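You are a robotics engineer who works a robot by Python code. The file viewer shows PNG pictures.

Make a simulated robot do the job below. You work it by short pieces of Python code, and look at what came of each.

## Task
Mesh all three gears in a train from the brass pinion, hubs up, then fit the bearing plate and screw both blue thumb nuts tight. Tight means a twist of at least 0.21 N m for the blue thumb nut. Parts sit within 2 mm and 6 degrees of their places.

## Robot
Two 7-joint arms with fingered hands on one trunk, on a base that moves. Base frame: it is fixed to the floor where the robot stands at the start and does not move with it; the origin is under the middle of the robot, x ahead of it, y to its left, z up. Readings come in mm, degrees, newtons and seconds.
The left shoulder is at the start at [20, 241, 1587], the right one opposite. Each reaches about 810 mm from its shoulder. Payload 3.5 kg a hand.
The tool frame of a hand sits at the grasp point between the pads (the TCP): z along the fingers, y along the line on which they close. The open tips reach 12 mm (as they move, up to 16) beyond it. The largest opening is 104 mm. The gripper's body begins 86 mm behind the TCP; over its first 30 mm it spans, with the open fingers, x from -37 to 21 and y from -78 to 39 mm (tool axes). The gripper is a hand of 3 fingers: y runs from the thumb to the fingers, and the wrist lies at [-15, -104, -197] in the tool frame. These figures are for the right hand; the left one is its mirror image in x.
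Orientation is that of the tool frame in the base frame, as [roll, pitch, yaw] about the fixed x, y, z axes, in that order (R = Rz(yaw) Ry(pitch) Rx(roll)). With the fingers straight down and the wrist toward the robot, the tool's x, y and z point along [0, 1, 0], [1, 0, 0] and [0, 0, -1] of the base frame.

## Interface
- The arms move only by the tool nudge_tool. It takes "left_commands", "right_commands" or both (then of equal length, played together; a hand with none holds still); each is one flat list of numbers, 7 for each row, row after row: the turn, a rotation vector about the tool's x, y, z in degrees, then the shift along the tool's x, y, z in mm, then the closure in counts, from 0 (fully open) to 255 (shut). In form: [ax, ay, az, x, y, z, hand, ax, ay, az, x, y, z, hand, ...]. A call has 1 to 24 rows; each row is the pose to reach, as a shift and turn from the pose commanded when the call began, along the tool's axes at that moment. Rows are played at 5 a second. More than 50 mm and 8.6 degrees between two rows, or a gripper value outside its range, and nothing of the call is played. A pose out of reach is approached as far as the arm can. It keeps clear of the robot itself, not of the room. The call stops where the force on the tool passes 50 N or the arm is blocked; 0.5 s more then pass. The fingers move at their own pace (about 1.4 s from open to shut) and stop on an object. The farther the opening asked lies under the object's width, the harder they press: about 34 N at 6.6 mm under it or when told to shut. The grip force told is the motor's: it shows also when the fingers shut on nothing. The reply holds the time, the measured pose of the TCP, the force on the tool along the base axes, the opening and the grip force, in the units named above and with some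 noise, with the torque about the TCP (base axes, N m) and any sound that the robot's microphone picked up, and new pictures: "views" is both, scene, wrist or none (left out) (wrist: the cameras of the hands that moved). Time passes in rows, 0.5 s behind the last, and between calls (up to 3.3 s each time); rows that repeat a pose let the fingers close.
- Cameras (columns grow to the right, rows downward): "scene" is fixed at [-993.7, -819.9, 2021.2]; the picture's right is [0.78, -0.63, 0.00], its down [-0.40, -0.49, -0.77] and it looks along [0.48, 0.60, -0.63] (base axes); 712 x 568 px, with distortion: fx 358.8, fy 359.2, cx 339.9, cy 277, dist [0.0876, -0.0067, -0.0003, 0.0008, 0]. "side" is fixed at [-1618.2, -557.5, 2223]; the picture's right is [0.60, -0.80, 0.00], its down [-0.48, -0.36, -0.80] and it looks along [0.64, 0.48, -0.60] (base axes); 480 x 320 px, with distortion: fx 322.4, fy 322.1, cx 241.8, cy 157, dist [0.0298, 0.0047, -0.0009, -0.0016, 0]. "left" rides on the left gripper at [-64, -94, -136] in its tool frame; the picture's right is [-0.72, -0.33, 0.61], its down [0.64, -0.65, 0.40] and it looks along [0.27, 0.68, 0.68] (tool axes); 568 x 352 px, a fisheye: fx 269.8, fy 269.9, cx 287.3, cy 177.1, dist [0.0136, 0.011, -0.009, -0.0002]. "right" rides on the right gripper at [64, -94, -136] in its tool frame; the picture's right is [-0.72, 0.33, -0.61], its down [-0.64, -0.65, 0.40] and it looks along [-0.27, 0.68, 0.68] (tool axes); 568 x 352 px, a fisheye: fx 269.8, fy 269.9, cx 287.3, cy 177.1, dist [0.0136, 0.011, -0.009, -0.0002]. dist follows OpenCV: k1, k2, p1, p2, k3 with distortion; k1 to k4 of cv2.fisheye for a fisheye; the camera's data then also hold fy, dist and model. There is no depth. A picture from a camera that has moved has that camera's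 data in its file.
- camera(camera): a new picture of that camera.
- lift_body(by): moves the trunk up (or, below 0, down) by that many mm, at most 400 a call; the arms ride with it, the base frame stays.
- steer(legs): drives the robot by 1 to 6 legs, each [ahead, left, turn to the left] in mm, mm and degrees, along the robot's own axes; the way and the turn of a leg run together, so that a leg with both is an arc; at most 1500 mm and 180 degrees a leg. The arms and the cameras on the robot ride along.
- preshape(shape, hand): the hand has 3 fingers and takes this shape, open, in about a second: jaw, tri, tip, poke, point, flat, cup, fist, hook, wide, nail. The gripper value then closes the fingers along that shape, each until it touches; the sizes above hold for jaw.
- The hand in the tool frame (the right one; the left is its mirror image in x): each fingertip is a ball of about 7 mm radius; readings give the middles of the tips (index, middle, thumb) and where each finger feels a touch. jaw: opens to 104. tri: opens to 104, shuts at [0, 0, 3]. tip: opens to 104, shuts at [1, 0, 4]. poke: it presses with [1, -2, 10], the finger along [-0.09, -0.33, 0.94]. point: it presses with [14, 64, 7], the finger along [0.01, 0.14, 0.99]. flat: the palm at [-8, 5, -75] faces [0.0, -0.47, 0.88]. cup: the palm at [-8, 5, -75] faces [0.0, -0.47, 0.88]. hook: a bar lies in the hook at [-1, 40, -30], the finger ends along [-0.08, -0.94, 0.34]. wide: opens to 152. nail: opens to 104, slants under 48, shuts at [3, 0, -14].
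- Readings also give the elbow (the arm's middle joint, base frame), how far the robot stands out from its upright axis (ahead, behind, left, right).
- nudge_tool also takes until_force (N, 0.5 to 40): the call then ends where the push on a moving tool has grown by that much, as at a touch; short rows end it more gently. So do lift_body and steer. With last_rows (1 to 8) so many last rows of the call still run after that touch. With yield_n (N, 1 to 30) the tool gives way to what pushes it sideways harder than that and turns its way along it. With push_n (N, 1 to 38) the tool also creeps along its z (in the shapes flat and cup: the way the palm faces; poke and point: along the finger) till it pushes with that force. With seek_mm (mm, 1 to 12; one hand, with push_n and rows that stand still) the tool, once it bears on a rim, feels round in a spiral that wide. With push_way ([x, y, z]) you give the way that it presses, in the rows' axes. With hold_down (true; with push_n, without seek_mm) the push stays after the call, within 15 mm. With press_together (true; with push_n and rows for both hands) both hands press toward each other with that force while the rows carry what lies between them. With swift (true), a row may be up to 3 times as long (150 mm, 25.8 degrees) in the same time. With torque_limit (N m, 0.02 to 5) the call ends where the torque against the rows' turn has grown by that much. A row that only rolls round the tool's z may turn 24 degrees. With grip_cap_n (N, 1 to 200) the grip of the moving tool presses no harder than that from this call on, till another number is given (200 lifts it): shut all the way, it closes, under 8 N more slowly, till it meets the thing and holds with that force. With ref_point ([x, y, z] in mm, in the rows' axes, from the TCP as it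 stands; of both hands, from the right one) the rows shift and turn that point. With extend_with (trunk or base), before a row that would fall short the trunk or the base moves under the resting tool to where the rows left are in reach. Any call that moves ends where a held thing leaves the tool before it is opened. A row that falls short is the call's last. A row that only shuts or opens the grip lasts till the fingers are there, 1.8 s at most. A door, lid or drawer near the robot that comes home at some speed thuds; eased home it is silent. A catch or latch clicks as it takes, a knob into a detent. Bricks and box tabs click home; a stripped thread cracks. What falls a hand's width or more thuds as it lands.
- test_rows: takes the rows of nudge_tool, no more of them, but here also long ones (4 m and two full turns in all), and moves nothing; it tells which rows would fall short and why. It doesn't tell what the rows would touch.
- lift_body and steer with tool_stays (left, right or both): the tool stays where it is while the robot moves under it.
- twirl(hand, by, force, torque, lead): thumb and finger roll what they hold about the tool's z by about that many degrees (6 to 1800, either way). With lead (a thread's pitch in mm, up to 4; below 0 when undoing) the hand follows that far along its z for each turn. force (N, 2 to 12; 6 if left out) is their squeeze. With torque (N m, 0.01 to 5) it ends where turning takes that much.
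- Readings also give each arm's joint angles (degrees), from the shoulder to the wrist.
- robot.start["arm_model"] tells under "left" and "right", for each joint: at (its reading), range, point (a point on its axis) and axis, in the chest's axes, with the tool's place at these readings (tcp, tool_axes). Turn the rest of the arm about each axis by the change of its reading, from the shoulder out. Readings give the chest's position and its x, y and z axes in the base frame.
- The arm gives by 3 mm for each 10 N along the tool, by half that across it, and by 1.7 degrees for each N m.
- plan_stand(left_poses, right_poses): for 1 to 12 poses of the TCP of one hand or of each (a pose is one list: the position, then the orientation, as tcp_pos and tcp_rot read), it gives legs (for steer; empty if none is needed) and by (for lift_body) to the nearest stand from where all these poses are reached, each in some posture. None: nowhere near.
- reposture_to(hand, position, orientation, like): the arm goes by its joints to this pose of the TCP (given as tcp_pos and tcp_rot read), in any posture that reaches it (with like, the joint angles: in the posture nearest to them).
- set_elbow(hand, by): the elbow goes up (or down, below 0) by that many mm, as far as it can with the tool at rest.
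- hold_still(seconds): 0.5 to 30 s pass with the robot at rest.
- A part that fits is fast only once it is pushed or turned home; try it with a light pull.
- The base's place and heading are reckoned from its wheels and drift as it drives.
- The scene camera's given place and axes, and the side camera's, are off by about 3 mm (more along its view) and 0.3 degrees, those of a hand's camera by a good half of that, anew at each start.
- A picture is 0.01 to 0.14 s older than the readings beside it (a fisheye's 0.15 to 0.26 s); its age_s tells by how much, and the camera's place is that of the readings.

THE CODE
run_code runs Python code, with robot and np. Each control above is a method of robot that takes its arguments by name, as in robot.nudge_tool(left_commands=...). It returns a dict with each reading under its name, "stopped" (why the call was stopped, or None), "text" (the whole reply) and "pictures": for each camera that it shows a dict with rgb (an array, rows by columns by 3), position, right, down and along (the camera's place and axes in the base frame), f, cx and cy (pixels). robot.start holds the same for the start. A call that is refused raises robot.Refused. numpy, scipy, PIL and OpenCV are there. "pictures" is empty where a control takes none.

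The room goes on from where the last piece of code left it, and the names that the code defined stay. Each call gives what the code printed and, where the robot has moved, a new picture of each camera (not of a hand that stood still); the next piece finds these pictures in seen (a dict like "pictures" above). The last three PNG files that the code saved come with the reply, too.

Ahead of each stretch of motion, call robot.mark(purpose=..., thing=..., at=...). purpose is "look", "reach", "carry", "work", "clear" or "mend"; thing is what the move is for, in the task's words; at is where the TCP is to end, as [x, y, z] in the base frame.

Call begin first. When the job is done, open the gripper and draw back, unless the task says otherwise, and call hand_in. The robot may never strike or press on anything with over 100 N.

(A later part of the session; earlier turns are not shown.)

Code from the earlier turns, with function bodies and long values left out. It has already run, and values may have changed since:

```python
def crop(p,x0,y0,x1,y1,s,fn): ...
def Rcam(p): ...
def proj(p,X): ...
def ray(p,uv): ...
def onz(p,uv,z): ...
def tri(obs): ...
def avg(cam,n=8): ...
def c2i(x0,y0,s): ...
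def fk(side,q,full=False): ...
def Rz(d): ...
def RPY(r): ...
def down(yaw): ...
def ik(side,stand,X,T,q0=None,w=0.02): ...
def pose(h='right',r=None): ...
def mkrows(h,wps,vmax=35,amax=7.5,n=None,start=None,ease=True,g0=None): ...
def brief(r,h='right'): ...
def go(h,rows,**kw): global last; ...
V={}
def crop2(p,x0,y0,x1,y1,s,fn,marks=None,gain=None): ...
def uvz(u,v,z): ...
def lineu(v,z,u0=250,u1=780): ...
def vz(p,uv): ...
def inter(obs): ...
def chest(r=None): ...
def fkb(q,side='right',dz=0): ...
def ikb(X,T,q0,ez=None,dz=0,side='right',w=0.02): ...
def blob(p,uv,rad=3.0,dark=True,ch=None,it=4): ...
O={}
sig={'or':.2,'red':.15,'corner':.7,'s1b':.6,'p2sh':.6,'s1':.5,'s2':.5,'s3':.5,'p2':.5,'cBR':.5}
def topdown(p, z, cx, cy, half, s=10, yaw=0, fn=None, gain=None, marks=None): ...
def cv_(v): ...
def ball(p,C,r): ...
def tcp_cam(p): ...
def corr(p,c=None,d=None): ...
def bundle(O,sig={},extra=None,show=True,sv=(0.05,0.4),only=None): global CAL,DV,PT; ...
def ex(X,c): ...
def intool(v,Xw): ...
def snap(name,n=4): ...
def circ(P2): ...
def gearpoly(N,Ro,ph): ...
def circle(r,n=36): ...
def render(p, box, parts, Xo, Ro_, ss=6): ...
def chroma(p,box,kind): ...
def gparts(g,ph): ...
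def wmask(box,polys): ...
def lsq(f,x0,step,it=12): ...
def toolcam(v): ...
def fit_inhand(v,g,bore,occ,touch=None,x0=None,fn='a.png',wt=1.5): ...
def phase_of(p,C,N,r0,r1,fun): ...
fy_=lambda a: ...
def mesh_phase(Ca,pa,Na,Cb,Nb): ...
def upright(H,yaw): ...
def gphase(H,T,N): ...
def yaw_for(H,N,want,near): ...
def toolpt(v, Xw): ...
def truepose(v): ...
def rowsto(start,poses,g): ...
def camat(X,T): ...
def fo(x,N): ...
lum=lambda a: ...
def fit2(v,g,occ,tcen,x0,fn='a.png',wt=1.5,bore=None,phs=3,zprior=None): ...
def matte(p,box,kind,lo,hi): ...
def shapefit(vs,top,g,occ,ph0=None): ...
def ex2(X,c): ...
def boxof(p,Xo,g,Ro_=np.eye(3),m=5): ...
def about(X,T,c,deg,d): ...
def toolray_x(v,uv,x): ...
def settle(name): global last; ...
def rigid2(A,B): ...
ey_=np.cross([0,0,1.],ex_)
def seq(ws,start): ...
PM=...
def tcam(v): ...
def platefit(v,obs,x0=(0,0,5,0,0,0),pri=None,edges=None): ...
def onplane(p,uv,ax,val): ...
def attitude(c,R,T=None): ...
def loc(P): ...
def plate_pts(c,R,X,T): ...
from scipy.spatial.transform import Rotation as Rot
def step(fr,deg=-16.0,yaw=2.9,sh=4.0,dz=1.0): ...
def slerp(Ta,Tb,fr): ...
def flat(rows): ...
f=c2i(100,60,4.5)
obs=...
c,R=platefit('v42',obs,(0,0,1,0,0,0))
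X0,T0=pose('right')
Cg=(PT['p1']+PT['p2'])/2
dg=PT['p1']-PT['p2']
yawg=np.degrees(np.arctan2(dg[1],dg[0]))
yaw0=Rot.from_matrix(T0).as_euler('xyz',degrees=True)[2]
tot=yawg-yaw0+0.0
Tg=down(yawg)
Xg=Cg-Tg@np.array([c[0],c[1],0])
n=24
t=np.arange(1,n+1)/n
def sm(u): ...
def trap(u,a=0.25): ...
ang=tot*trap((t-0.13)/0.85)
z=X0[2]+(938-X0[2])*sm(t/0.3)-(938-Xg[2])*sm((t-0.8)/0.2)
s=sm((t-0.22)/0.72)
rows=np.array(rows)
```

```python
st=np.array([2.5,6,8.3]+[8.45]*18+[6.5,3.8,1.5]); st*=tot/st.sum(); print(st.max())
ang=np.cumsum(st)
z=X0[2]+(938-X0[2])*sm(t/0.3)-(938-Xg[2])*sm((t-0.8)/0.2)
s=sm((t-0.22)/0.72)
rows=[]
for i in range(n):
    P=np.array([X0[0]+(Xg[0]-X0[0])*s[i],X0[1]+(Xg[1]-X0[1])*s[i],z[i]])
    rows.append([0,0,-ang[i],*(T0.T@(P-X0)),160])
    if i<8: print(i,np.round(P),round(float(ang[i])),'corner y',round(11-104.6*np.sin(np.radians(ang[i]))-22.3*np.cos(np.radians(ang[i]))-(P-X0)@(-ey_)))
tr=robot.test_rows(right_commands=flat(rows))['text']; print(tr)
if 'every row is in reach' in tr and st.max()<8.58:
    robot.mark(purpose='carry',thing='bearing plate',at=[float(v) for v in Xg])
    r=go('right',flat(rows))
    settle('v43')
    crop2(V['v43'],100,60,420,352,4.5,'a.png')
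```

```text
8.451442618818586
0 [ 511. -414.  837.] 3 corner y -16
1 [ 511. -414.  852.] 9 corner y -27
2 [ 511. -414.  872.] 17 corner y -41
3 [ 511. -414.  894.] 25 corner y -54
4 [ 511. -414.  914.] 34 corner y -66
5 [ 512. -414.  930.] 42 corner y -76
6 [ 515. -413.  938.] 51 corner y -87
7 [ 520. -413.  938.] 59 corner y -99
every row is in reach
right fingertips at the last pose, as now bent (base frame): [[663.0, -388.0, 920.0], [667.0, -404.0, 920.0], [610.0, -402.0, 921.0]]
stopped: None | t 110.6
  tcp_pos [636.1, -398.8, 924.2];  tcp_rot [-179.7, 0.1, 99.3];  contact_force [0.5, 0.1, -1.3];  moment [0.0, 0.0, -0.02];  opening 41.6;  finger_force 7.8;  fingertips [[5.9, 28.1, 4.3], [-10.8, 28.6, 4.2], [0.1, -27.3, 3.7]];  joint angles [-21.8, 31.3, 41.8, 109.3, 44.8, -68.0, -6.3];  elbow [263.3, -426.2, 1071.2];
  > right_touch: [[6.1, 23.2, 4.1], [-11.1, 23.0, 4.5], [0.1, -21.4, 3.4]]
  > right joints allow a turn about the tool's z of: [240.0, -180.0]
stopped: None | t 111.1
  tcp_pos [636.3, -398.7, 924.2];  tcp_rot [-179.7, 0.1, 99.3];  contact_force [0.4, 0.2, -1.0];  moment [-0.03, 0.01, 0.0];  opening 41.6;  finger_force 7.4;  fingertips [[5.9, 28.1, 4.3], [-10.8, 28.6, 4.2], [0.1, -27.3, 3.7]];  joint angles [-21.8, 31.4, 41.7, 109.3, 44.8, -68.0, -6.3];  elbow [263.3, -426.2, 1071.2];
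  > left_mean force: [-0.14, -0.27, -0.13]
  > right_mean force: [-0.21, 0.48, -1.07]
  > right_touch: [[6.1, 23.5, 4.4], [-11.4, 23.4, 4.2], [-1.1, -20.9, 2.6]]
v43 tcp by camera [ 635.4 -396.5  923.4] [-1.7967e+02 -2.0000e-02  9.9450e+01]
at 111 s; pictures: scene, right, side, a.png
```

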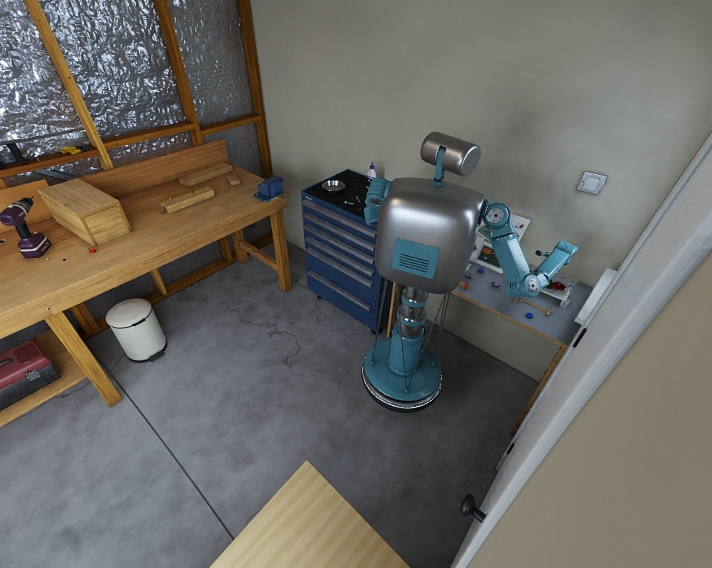

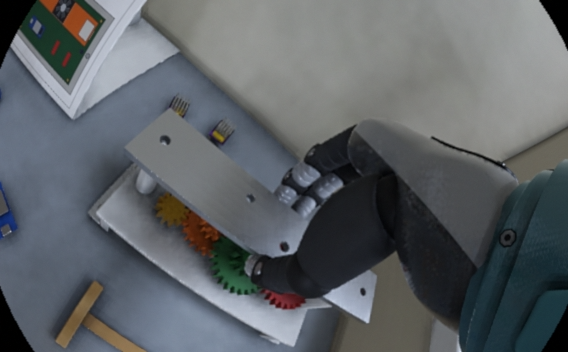

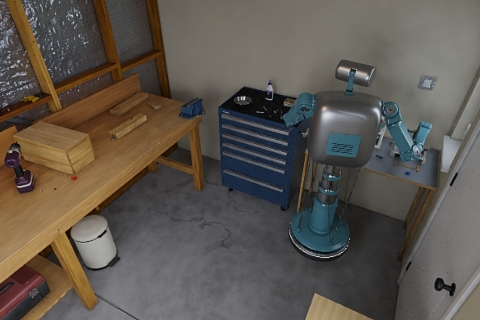

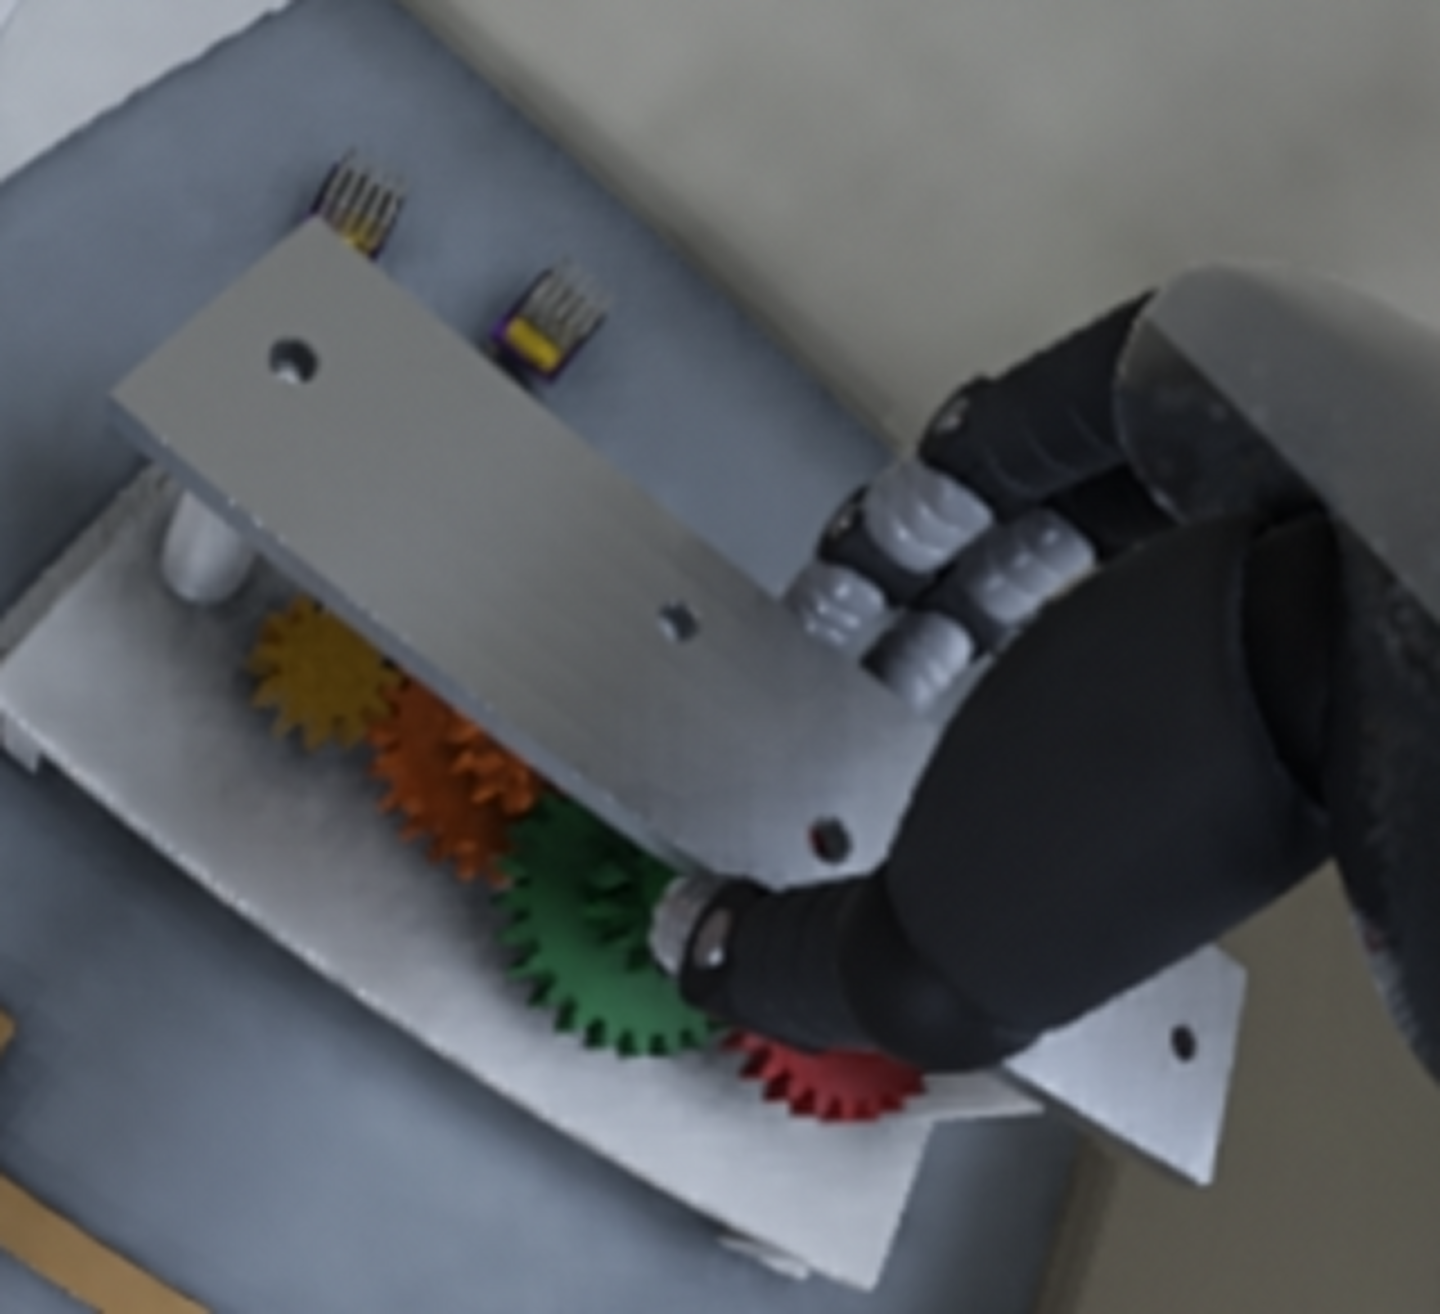

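```python
f=c2i(100,60,4.5)
obs={'h5':f(293,360),'h4':f(680,623),'h3':f(832,840),'h1':f(1183,1042),'cpp':f(315,213),'cpm':f(109,393),'cmp':f(1246,972),'cmm':f(1209,1186)}
c,R=platefit('v43',obs,(0,0,1,0,0,0))
for k,v in PT.items(): print(k,np.round(v,1), [vv_ for vv_ in O if k in O[vv_]] if isinstance(next(iter(O.values())),dict) and k not in O else list(O[k].keys()))
print(type(sig), sig if len(str(sig))<600 else str(sig)[:600])
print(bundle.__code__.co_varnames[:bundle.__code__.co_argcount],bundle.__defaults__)
pc=cv_('v43')
ms=[proj(pc,PT[k]) for k in PT]
crop2(V['v43'],60,60,420,352,4,'a.png',marks=ms)
print({k:np.round(proj(pc,PT[k]).ravel(),1).tolist() for k in PT})
```

```text
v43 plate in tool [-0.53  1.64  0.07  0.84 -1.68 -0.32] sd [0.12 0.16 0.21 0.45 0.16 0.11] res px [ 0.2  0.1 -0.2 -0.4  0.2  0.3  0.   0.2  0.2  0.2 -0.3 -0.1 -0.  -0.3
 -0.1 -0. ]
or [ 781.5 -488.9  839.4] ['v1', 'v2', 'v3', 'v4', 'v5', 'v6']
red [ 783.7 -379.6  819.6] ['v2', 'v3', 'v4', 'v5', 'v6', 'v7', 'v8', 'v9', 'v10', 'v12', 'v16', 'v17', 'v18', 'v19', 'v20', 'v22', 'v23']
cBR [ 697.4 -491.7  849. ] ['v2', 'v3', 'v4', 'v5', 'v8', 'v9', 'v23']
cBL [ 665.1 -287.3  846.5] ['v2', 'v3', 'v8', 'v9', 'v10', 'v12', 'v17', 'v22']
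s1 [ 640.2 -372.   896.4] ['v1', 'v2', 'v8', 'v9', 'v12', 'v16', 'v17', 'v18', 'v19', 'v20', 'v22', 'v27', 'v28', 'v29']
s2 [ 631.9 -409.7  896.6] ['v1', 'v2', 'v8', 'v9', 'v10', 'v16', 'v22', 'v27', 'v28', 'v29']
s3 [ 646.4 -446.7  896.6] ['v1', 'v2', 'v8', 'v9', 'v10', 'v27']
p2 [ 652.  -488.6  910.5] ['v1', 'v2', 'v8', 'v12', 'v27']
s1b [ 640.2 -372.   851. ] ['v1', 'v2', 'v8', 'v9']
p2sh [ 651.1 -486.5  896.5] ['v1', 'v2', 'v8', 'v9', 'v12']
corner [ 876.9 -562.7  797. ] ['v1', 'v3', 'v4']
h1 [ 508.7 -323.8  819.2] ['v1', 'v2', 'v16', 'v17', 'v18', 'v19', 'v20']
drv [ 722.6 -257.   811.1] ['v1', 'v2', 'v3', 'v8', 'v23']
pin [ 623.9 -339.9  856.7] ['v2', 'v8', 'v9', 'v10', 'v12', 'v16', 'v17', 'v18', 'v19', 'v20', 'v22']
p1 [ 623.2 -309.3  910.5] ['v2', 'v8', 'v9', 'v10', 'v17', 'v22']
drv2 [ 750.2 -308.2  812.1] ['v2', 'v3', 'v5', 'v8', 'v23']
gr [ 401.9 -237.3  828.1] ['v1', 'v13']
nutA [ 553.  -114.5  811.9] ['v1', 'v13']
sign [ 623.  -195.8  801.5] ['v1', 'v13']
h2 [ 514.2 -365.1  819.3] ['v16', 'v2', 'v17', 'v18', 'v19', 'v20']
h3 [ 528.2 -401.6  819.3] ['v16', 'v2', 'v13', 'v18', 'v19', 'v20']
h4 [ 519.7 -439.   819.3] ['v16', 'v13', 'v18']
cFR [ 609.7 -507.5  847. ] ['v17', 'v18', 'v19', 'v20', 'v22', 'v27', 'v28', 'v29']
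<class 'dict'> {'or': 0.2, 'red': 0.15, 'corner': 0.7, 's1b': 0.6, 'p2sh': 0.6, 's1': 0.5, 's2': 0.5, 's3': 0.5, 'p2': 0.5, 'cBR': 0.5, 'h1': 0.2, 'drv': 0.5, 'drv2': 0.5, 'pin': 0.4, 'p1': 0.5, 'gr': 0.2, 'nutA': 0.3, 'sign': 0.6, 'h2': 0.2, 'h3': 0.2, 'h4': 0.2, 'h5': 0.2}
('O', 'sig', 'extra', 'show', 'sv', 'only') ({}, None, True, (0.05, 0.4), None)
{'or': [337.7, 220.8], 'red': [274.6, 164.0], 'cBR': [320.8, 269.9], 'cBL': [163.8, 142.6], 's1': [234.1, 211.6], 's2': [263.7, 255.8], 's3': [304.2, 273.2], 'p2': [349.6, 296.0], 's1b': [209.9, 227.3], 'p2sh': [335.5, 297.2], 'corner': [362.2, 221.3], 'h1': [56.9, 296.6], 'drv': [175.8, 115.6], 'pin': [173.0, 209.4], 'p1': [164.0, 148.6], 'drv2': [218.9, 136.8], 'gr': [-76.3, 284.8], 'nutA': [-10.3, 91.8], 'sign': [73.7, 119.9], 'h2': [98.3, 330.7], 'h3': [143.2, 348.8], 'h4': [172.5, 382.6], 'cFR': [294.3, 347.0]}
at 111 s; pictures: a.png
```

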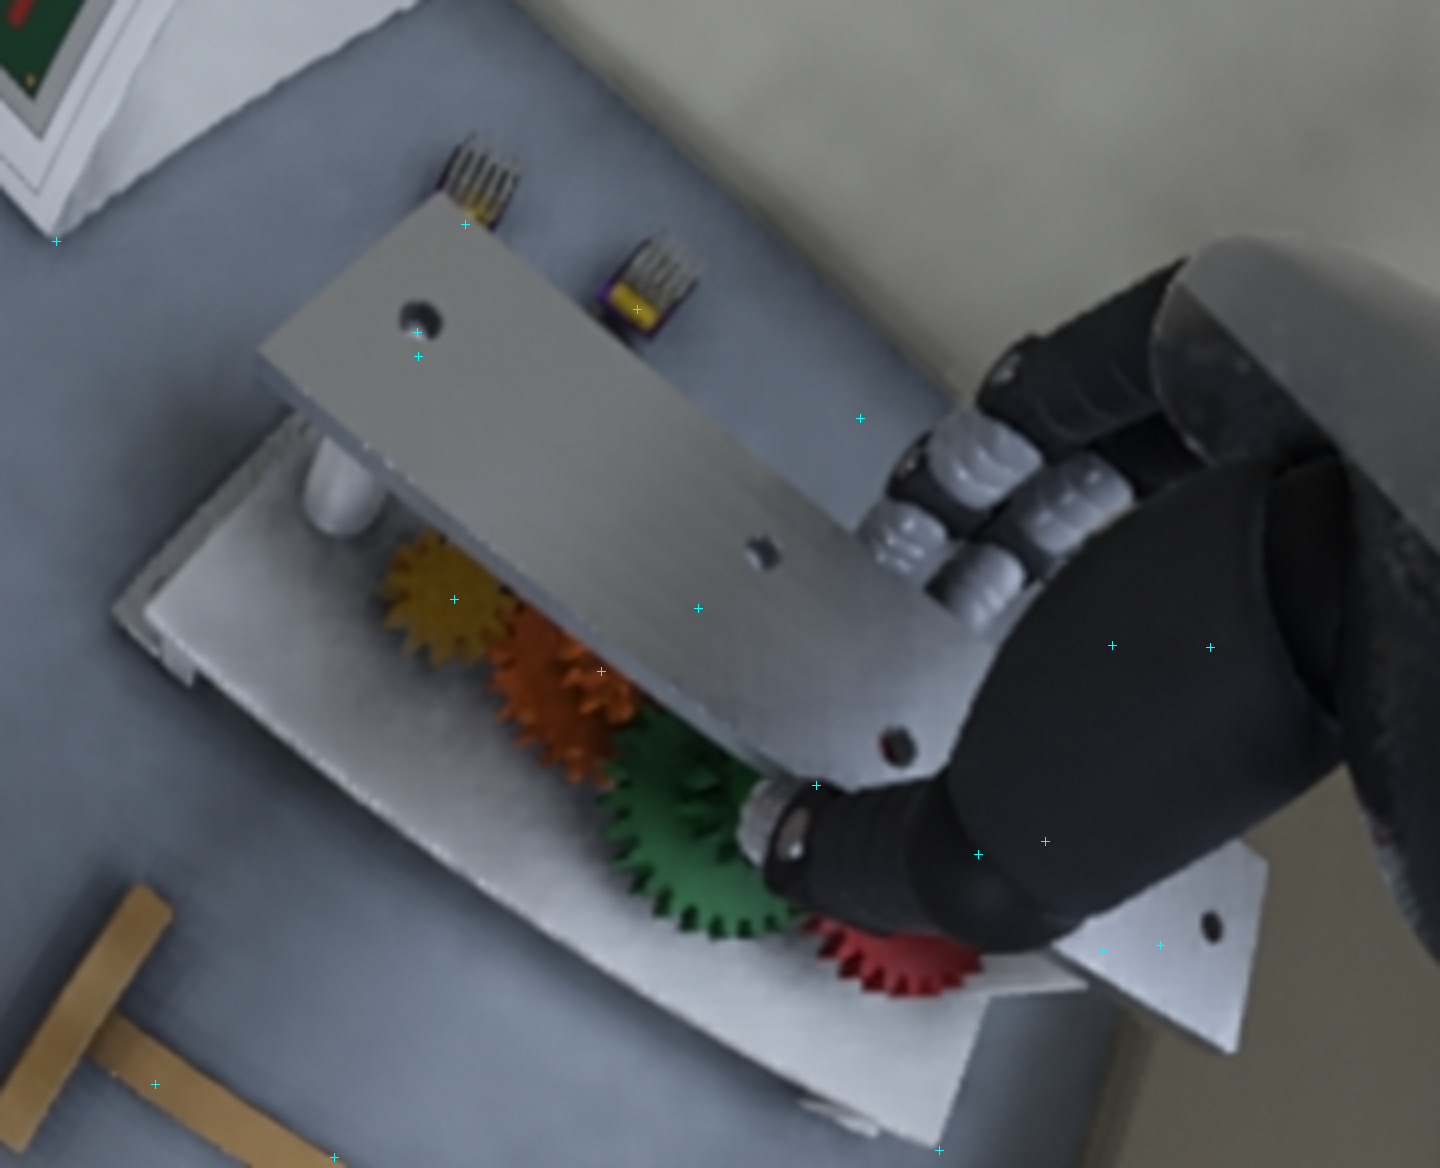

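```python
from PIL import Image
def tile(v,cs,half=18,s=10,fn='a.png',gain=None):
    ims=[]
    p=V[v] if isinstance(v,str) else v
    for (x,y,ms) in cs:
        x0=int(round(x))-half;y0=int(round(y))-half
        y0=min(y0,352-2*half); x0=max(x0,0); y0=max(y0,0)
        crop2(p,x0,y0,x0+2*half,y0+2*half,s,'_t.png',marks=ms,**({'gain':gain} if gain else {}))
        ims.append(Image.open('_t.png').copy()); print(len(ims)-1,'origin',x0,y0)
    w=ims[0].width; nc=min(4,len(ims)); nr=(len(ims)+nc-1)//nc
    o=Image.new('RGB',(w*nc,w*nr))
    for i,im in enumerate(ims): o.paste(im,((i%nc)*w,(i//nc)*w))
    import os; os.remove('_t.png')
    o.save(fn)
cs=[]
for k in ['pin','cFR','drv2','sign']:
    q=proj(pc,PT[k]).ravel(); cs.append((q[0],q[1],[q]))
q=proj(pc,PT['p1']).ravel(); cs.append((q[0],q[1]-4,[q]))
cs.append((145,185,[]))
cs.append((320,300,[]))
cs.append((97,212,[]))
tile('v43',cs,half=20,s=9)
print(O['drv2'],O['cFR'],O['pin'])
```

```text
0 origin 153 189
1 origin 274 312
2 origin 199 117
3 origin 54 100
4 origin 144 125
5 origin 125 165
6 origin 300 280
7 origin 77 192
{'v2': (134.4, 143.2), 'v3': (64.125, 232.875), 'v5': (50.625, 197.875), 'v8': (148.2, 174.6), 'v23': (157, 272.5)} {'v17': (273.08333333333337, 324.91666666666663), 'v18': (270.41666666666663, 307.75), 'v19': (272.91666666666663, 310.25), 'v20': (286.41666666666663, 314.91666666666663), 'v22': (284.41666666666663, 335.91666666666663), 'v27': (243.25, 335.58333333333337), 'v28': (270.75, 323.58333333333337), 'v29': (283.91666666666663, 321.58333333333337)} {'v2': (110.2, 228.6), 'v8': (116.25, 284.75), 'v9': (149.85714285714286, 256.42857142857144), 'v10': (185.85714285714286, 245.85714285714286), 'v12': (195.2, 235.0), 'v16': (173.0, 160.6), 'v17': (147.75, 212.91666666666669), 'v18': (156.58333333333334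, 193.75), 'v19': (158.91666666666666, 196.08333333333334), 'v20': (167.91666666666666, 193.75), 'v22': (133.41666666666666, 239.25)}
at 111 s; pictures: a.png
```

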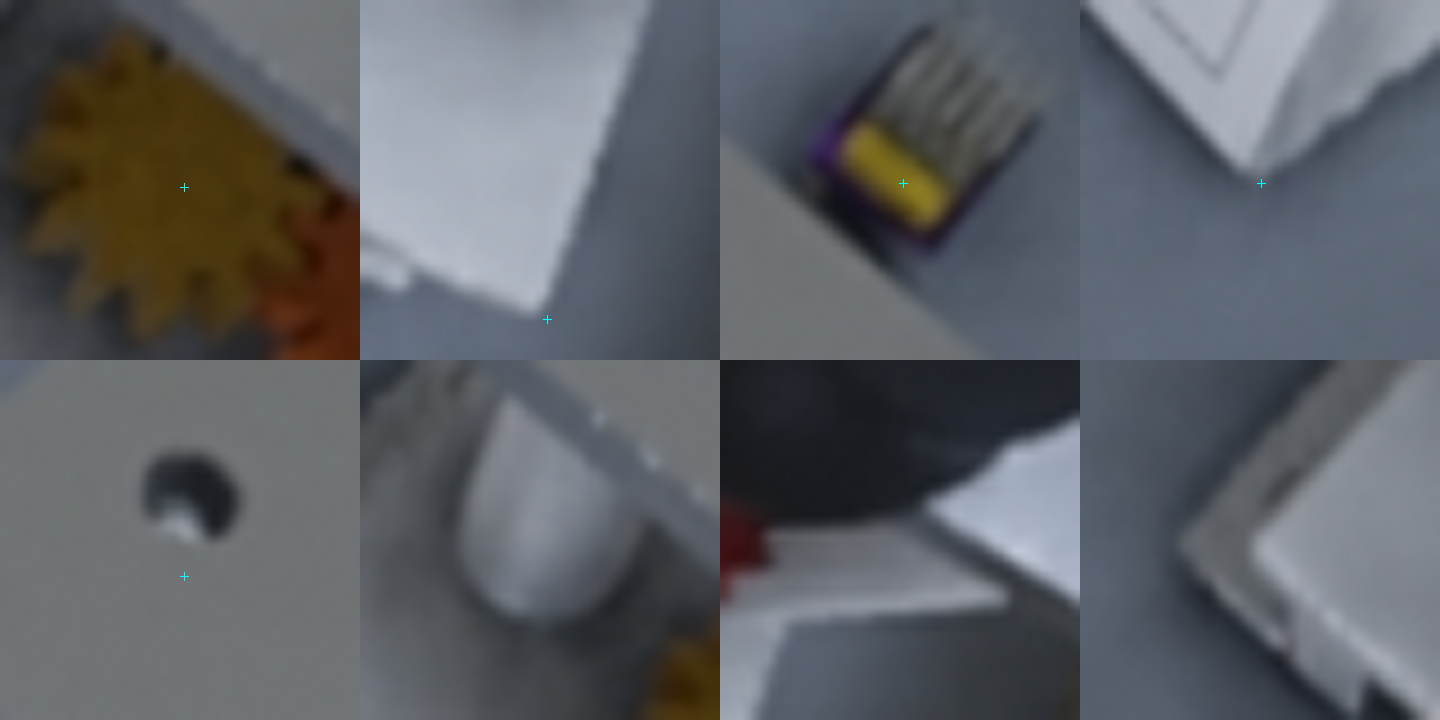

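```python
def addobs(v,d):
    for k,uv in d.items(): O[k][v]=tuple(float(x) for x in uv)
P0={k:proj(pc,PT[k]).ravel() for k in ['pin','cFR','drv2','sign']}
addobs('v43',{'pin':P0['pin']+[-1.5,-0.4],'cFR':P0['cFR']+[-1.1,-0.4],'drv2':P0['drv2']+[-1.1,-0.7],'sign':P0['sign']+[-1.2,-0.7]})
out=bundle(O,sig=sig,extra=ex2,sv=(0.1,0.8),only=['v43'])
print(type(out))
Xt,Tt=truepose('v43')
print(Xt,Rot.from_matrix(Tt).as_euler('xyz',degrees=True))
pairs=[('h5','p1'),('h4','s1'),('h3','s2'),('h2','s3'),('h1','p2')]
def compare(Xt,Tt,c,R):
    for h,k in pairs:
        H=Xt+Tt@(c+R@np.array([*PM[h],6.0])); d=Tt.T@(PT[k]-H)
        print(h,k,'target - hole(bottom) in tool axes',np.round(d,2))
compare(Xt,Tt,c,R)
```

```text
cal [ 5.800e-02 -7.000e-03  1.280e-01 -8.000e-03 -1.338e+00  3.300e-01
  4.200e-01  1.500e-02 -1.640e-01 -1.000e-03] sd [0.14 0.14 0.12 0.54 0.56 1.08 0.69 0.72 0.7  0.  ] cost 81.7
{'v1': [-0.0, 0.4, 0.7], 'v10': [0.1, 0.1, -0.3], 'v12': [0.6, -0.9, -1.7], 'v13': [0.7, -0.3, -0.1], 'v16': [-0.7, 0.1, 0.2], 'v17': [-0.3, 0.6, 1.0], 'v18': [-0.6, -0.2, -0.5], 'v19': [-0.4, 0.4, 0.2], 'v2': [-1.7, -0.0, 0.4], 'v20': [-0.5, -0.1, -0.4], 'v22': [0.2, -0.1, 0.5], 'v23': [-1.1, 0.5, 0.2], 'v27': [0.4, 0.3, -0.1], 'v28': [-0.2, 0.1, 0.1], 'v29': [-0.1, -1.2, -0.2], 'v3': [0.2, -0.3, -0.1], 'v4': [0.1, -0.2, 0.1], 'v43': [0.4, -0.7, 0.2], 'v5': [0.5, 0.9, -1.5], 'v6': [0.4, 0.4, 1.1], 'v7': [0.5, 0.3, 0.2], 'v8': [0.8, 0.1, -0.7], 'v9': [0.2, -0.5, 0.0]}
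<class 'NoneType'>
[ 635.74239048 -397.41871244  923.61062865] [-1.79680208e+02  3.65966259e-02  9.94081423e+01]
h5 p1 target - hole(bottom) in tool axes [-0.56  0.98  4.26]
h4 s1 target - hole(bottom) in tool axes [-0.57 -0.13 20.1 ]
h3 s2 target - hole(bottom) in tool axes [-0.47 -0.26 21.31]
h2 s3 target - hole(bottom) in tool axes [-1.06 -0.34 22.29]
h1 p2 target - hole(bottom) in tool axes [-1.43 -0.95  9.69]
at 111 s; pictures: none, as the robot has not moved
```

```python
def plate_goal(zbot):
    Cg=(PT['p1']+PT['p2'])/2; dg=PT['p1']-PT['p2']; yg=np.degrees(np.arctan2(dg[1],dg[0]))
    return np.array([Cg[0],Cg[1],zbot-0+6.0]),down(yg)
def plate_delta(Xt,Tt,c,R,zbot):
    Pg,Rg=plate_goal(zbot)
    Tn=Rg@R.T; Xn=Pg-Tn@c
    return np.degrees(Rot.from_matrix(Tt.T@Tn).as_rotvec()),Tt.T@(Xn-Xt)
rv,d=plate_delta(Xt,Tt,c,R,912.0)
print(rv,d)
X0,T0=pose('right')
robot.mark(purpose='carry',thing='bearing plate',at=[float(v) for v in X0+T0@d])
rows=[[*(rv*a),d[0]*a,d[1]*a,d[2]*b,160] for a,b in [(0.5,0.2),(0.9,0.6),(1,0.9),(1,1)]]
r=go('right',flat(rows))
settle('v44')
crop2(V['v44'],100,60,420,352,4.5,'a.png')
```

```text
[-1.1608255   1.72014034  0.59428263] [-1.16225627 -0.10865158  5.5544505 ]
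stopped: None | t 111.9
  tcp_pos [636.2, -399.4, 918.0];  tcp_rot [179.0, -1.8, 99.0];  contact_force [-0.6, 0.0, -1.6];  moment [-0.02, 0.02, -0.03];  opening 41.6;  finger_force 7.7;  fingertips [[5.9, 28.1, 4.3], [-10.8, 28.6, 4.2], [0.1, -27.3, 3.7]];  joint angles [-21.8, 30.3, 42.5, 107.7, 46.8, -65.9, -7.9];  elbow [260.0, -419.7, 1073.4];
  > right_touch: [[6.7, 22.5, 3.8], [-10.5, 22.7, 4.0], [0.0, -20.9, 3.9]]
  > right joints allow a turn about the tool's z of: [240.0, -180.0]
stopped: None | t 112.4
  tcp_pos [636.2, -399.3, 917.9];  tcp_rot [179.0, -1.8, 99.0];  contact_force [-0.1, -0.6, -1.6];  moment [-0.03, 0.02, -0.03];  opening 41.4;  finger_force 7.8;  fingertips [[5.9, 28.1, 4.3], [-10.8, 28.6, 4.2], [0.1, -27.3, 3.7]];  joint angles [-21.8, 30.3, 42.5, 107.7, 46.8, -65.9, -7.9];  elbow [260.0, -419.7, 1073.4];
  > left_mean force: [0.08, -0.42, -0.24]
  > right_mean force: [-0.34, 0.04, -1.66]
  > right_touch: [[6.2, 22.9, 3.8], [-11.3, 22.6, 3.8], [-0.1, -21.4, 3.4]]
v44 tcp by camera [ 636.9 -400.   916.6] [179.01  -1.75  98.94]
at 112 s; pictures: scene, right, side, a.png
```

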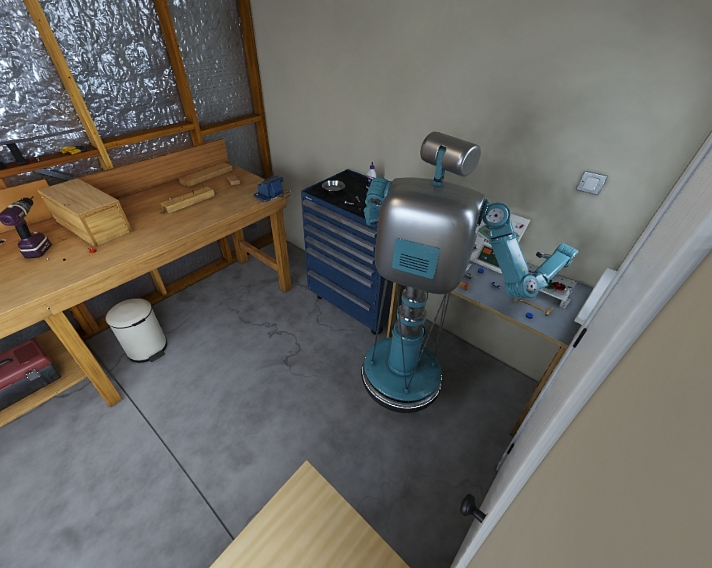

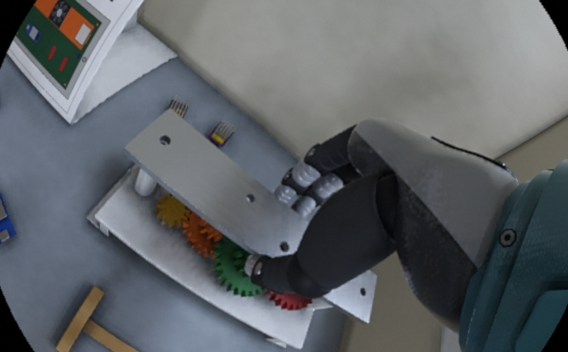

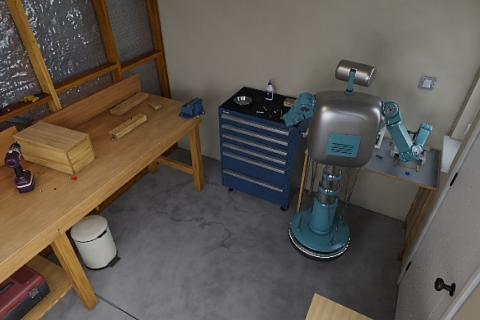

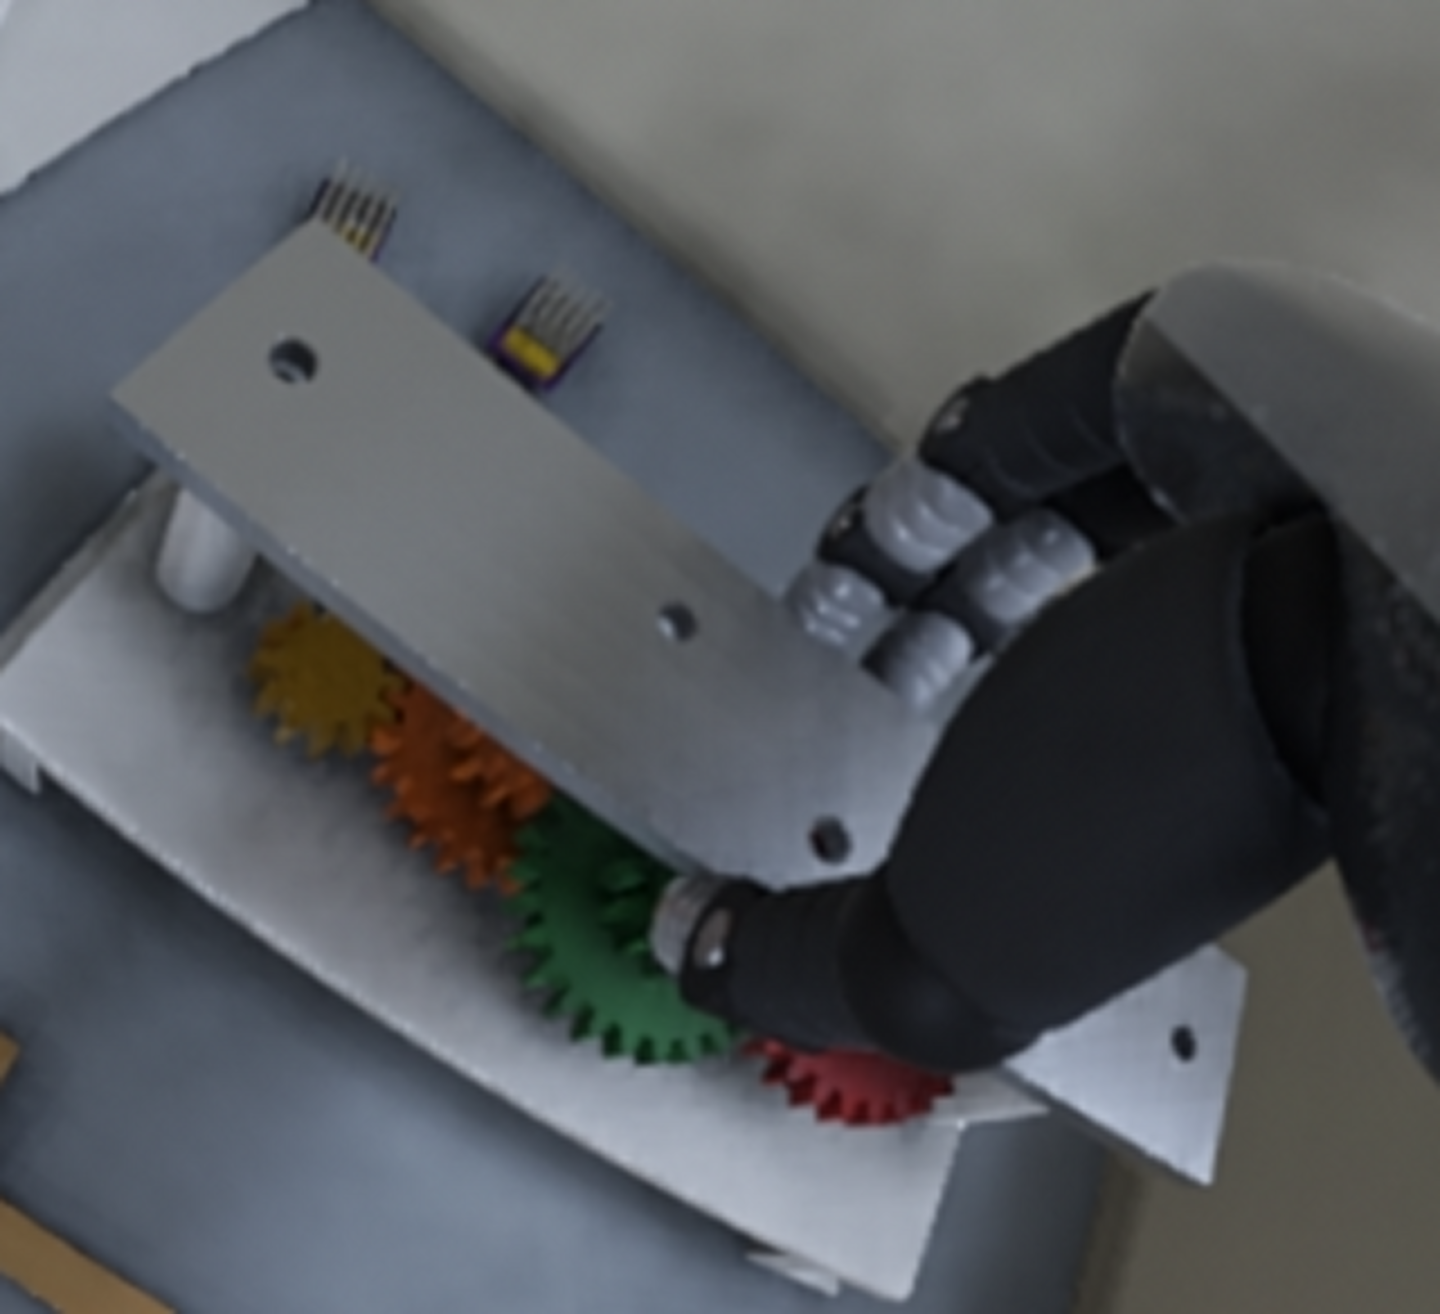

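```python
import cv2
def track(va,uva,vb,guess,half=7,sr=4,up=8):
    A=V[va]['rgb'].astype(np.float32); B=V[vb]['rgb'].astype(np.float32)
    def patch(I,uv,h):
        g=np.arange(-h*up,h*up+1)/up
        mx,my=np.meshgrid(g+uv[0],g+uv[1])
        return cv2.remap(I,mx.astype(np.float32),my.astype(np.float32),cv2.INTER_CUBIC,borderMode=cv2.BORDER_REPLICATE)
    res=cv2.matchTemplate(patch(B,guess,half+sr),patch(A,uva,half),cv2.TM_CCOEFF_NORMED)
    _,mx,_,l=cv2.minMaxLoc(res)
    return np.array(guess)+np.array(l)/up-sr,mx
pc=cv_('v44')
new={}
for k,h in [('pin',12),('cFR',4),('drv2',6),('sign',7)]:
    g=proj(pc,PT[k]).ravel(); uv,q=track('v43',O[k]['v43'],'v44',g,half=h); new[k]=uv; print(k,np.round(uv-g,2),round(q,3))
obs43=dict(obs)
obs={}
for k in obs43:
    uv,q=track('v43',obs43[k],'v44',obs43[k],half=6,sr=3); obs[k]=uv; print(k,np.round(uv-obs43[k],2),round(q,3))
cs=[(new[k][0],new[k][1],[new[k]]) for k in new]
tile('v44',cs,half=20,s=9)
crop2(V['v44'],153,128,177,152,30,'b.png',gain=(20,170))
```

```text
pin [1.38 1.25] 0.974
cFR [0.5  0.25] 0.994
drv2 [0.88 0.88] 0.927
sign [1.12 1.75] 0.977
h5 [0.25 0.25] 0.835
h4 [-0.12 -0.25] 0.983
h3 [-0.12 -0.12] 0.995
h1 [0.12 0.  ] 0.996
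cpp [-0.38  0.25] 0.949
cpm [0.   0.12] 0.982
cmp [0.12 0.  ] 0.998
cmm [0.12 0.  ] 0.997
0 origin 152 190
1 origin 281 312
2 origin 198 118
3 origin 50 104
at 112 s; pictures: a.png, b.png
```

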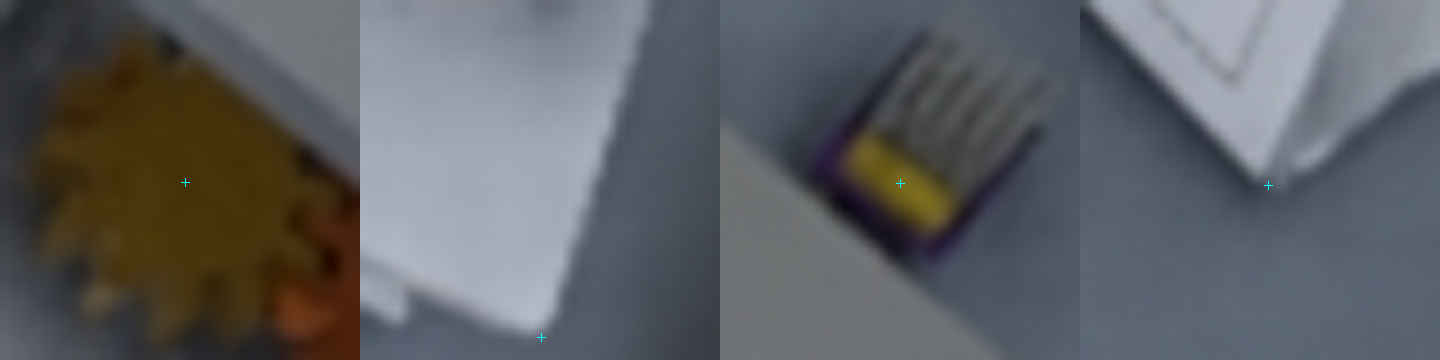

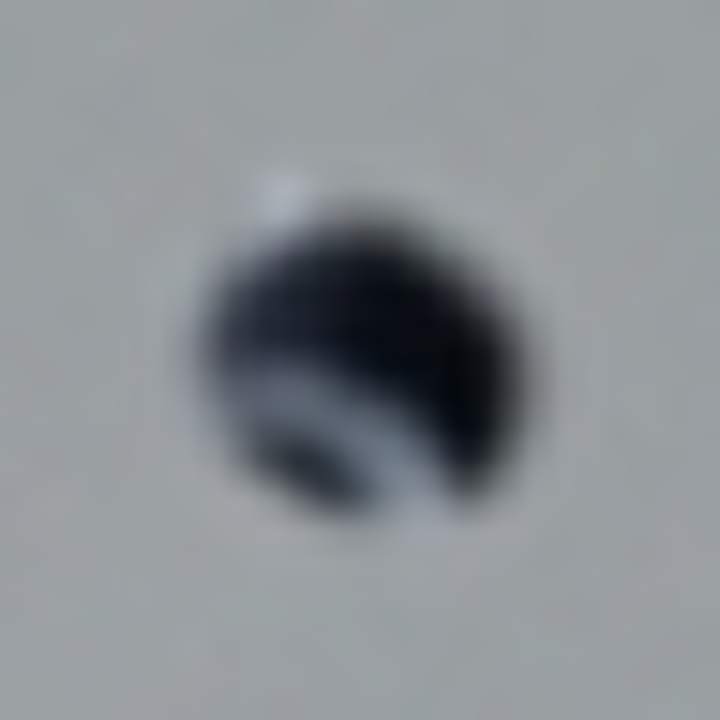

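```python
addobs('v44',new)
bundle(O,sig=sig,extra=ex2,sv=(0.1,0.8),only=['v44'],show=False)
obs['h5']=np.array(obs43['h5'])
c,R=platefit('v44',obs,(0,0,1,0,0,0))
Xt,Tt=truepose('v44'); print(Xt,DV['v44'])
compare(Xt,Tt,c,R)
pc=cv_('v44'); pt=tcam('v44')
th=np.linspace(0,2*np.pi,20,endpoint=False)
ms=[proj(pt,c+R@np.array([PM['h5'][0]+3.4*np.cos(q),3.4*np.sin(q),z_])) for q in th for z_ in (0,6)]
crop2(V['v44'],151,128,179,156,26,'a.png',gain=(20,170),marks=ms)
ms=[proj(pc,PT['p1']+2.4*np.array([np.cos(q),np.sin(q),0])) for q in th]
crop2(V['v44'],151,128,179,156,26,'b.png',gain=(20,170),marks=ms)
```

```text
v44 plate in tool [-0.43  1.72  0.18  0.91 -1.86 -0.26] sd [0.12 0.16 0.21 0.45 0.16 0.12] res px [ 0.1  0.2 -0.3 -0.2  0.2  0.3  0.   0.1  0.4  0.2 -0.3 -0.2  0.  -0.3
 -0.1 -0. ]
[ 636.5825474  -398.95808208  917.18674867] [-0.02668238  0.04181291 -0.01540472 -0.31300799  0.93920305  0.62401786]
h5 p1 target - hole(bottom) in tool axes [ 0.66 -0.55  0.53]
h4 s1 target - hole(bottom) in tool axes [ 0.29 -1.4  14.63]
h3 s2 target - hole(bottom) in tool axes [ 0.29 -1.2  14.5 ]
h2 s3 target - hole(bottom) in tool axes [-0.21 -0.93 14.54]
h1 p2 target - hole(bottom) in tool axes [-0.15 -0.82  0.72]
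at 112 s; pictures: a.png, b.png
```

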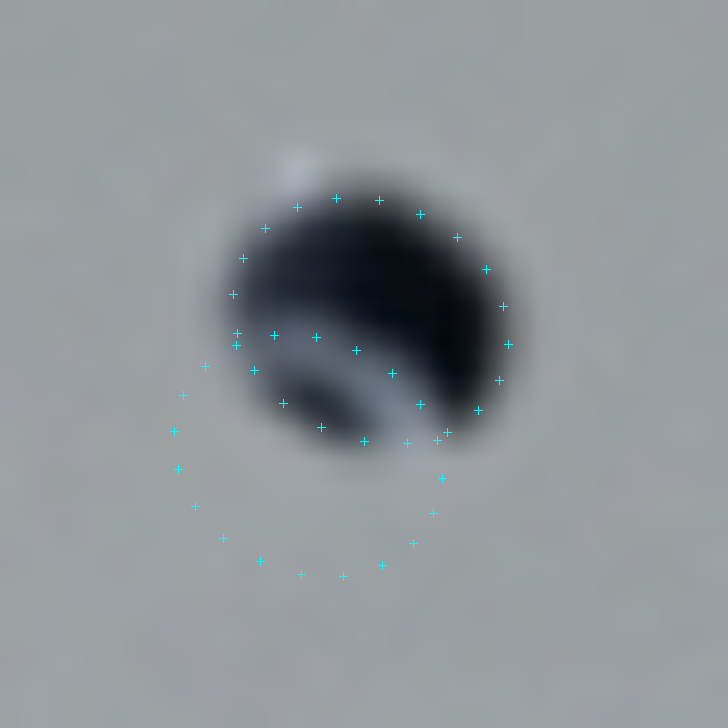

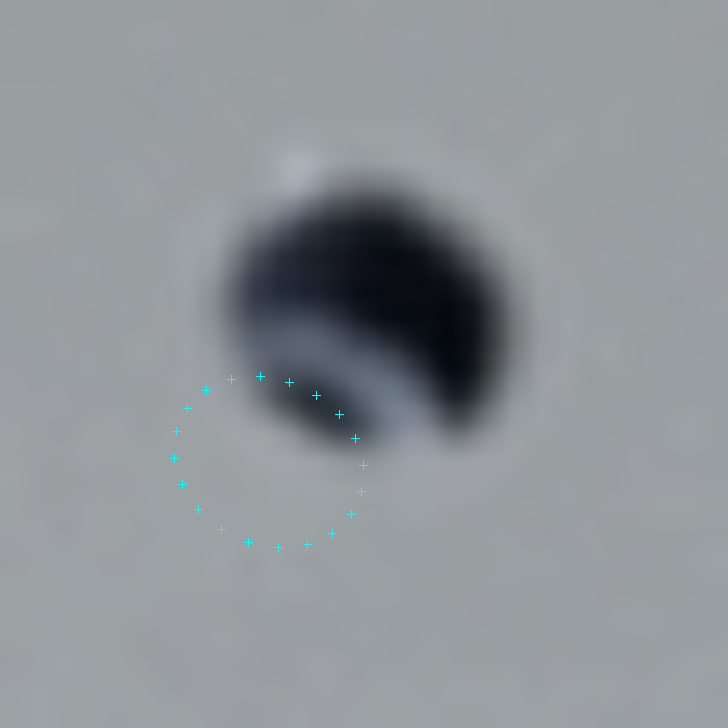

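```python
X0,T0=pose('right')
dn=T0.T@np.array([0,0,-1.0])
lat=np.array([0.2,-0.6,0])
rows=[[0,0,0,*(lat+dn*z_),160] for z_ in (0,0.8,2,3.4,4.8,6)]
robot.mark(purpose='carry',thing='bearing plate',at=[float(v) for v in X0+T0@(lat+dn*6)])
r=go('right',flat(rows),until_force=4)
snap('v45')
crop2(V['v45'],100,60,420,352,4.5,'a.png')
```

```text
stopped: None | t 114.0
  tcp_pos [636.5, -399.8, 911.9];  tcp_rot [179.1, -1.8, 99.0];  contact_force [-0.5, 0.3, -1.2];  moment [-0.01, -0.01, 0.02];  opening 41.2;  finger_force 7.5;  fingertips [[5.9, 28.1, 4.3], [-9.7, 28.9, 3.6], [-0.4, -26.6, 2.6]];  joint angles [-21.9, 29.8, 42.1, 107.0, 46.6, -64.9, -8.5];  elbow [255.7, -420.6, 1068.9];
  > right_touch: [[5.5, 23.1, 3.6], [-10.4, 22.8, 3.9], [0.4, -20.5, 3.0]]
  > right joints allow a turn about the tool's z of: [240.0, -180.0]
v45 tcp by camera [ 636.1 -399.6  910.9] [178.92  -1.78  98.79]
at 114 s; pictures: scene, right, side, a.png
```

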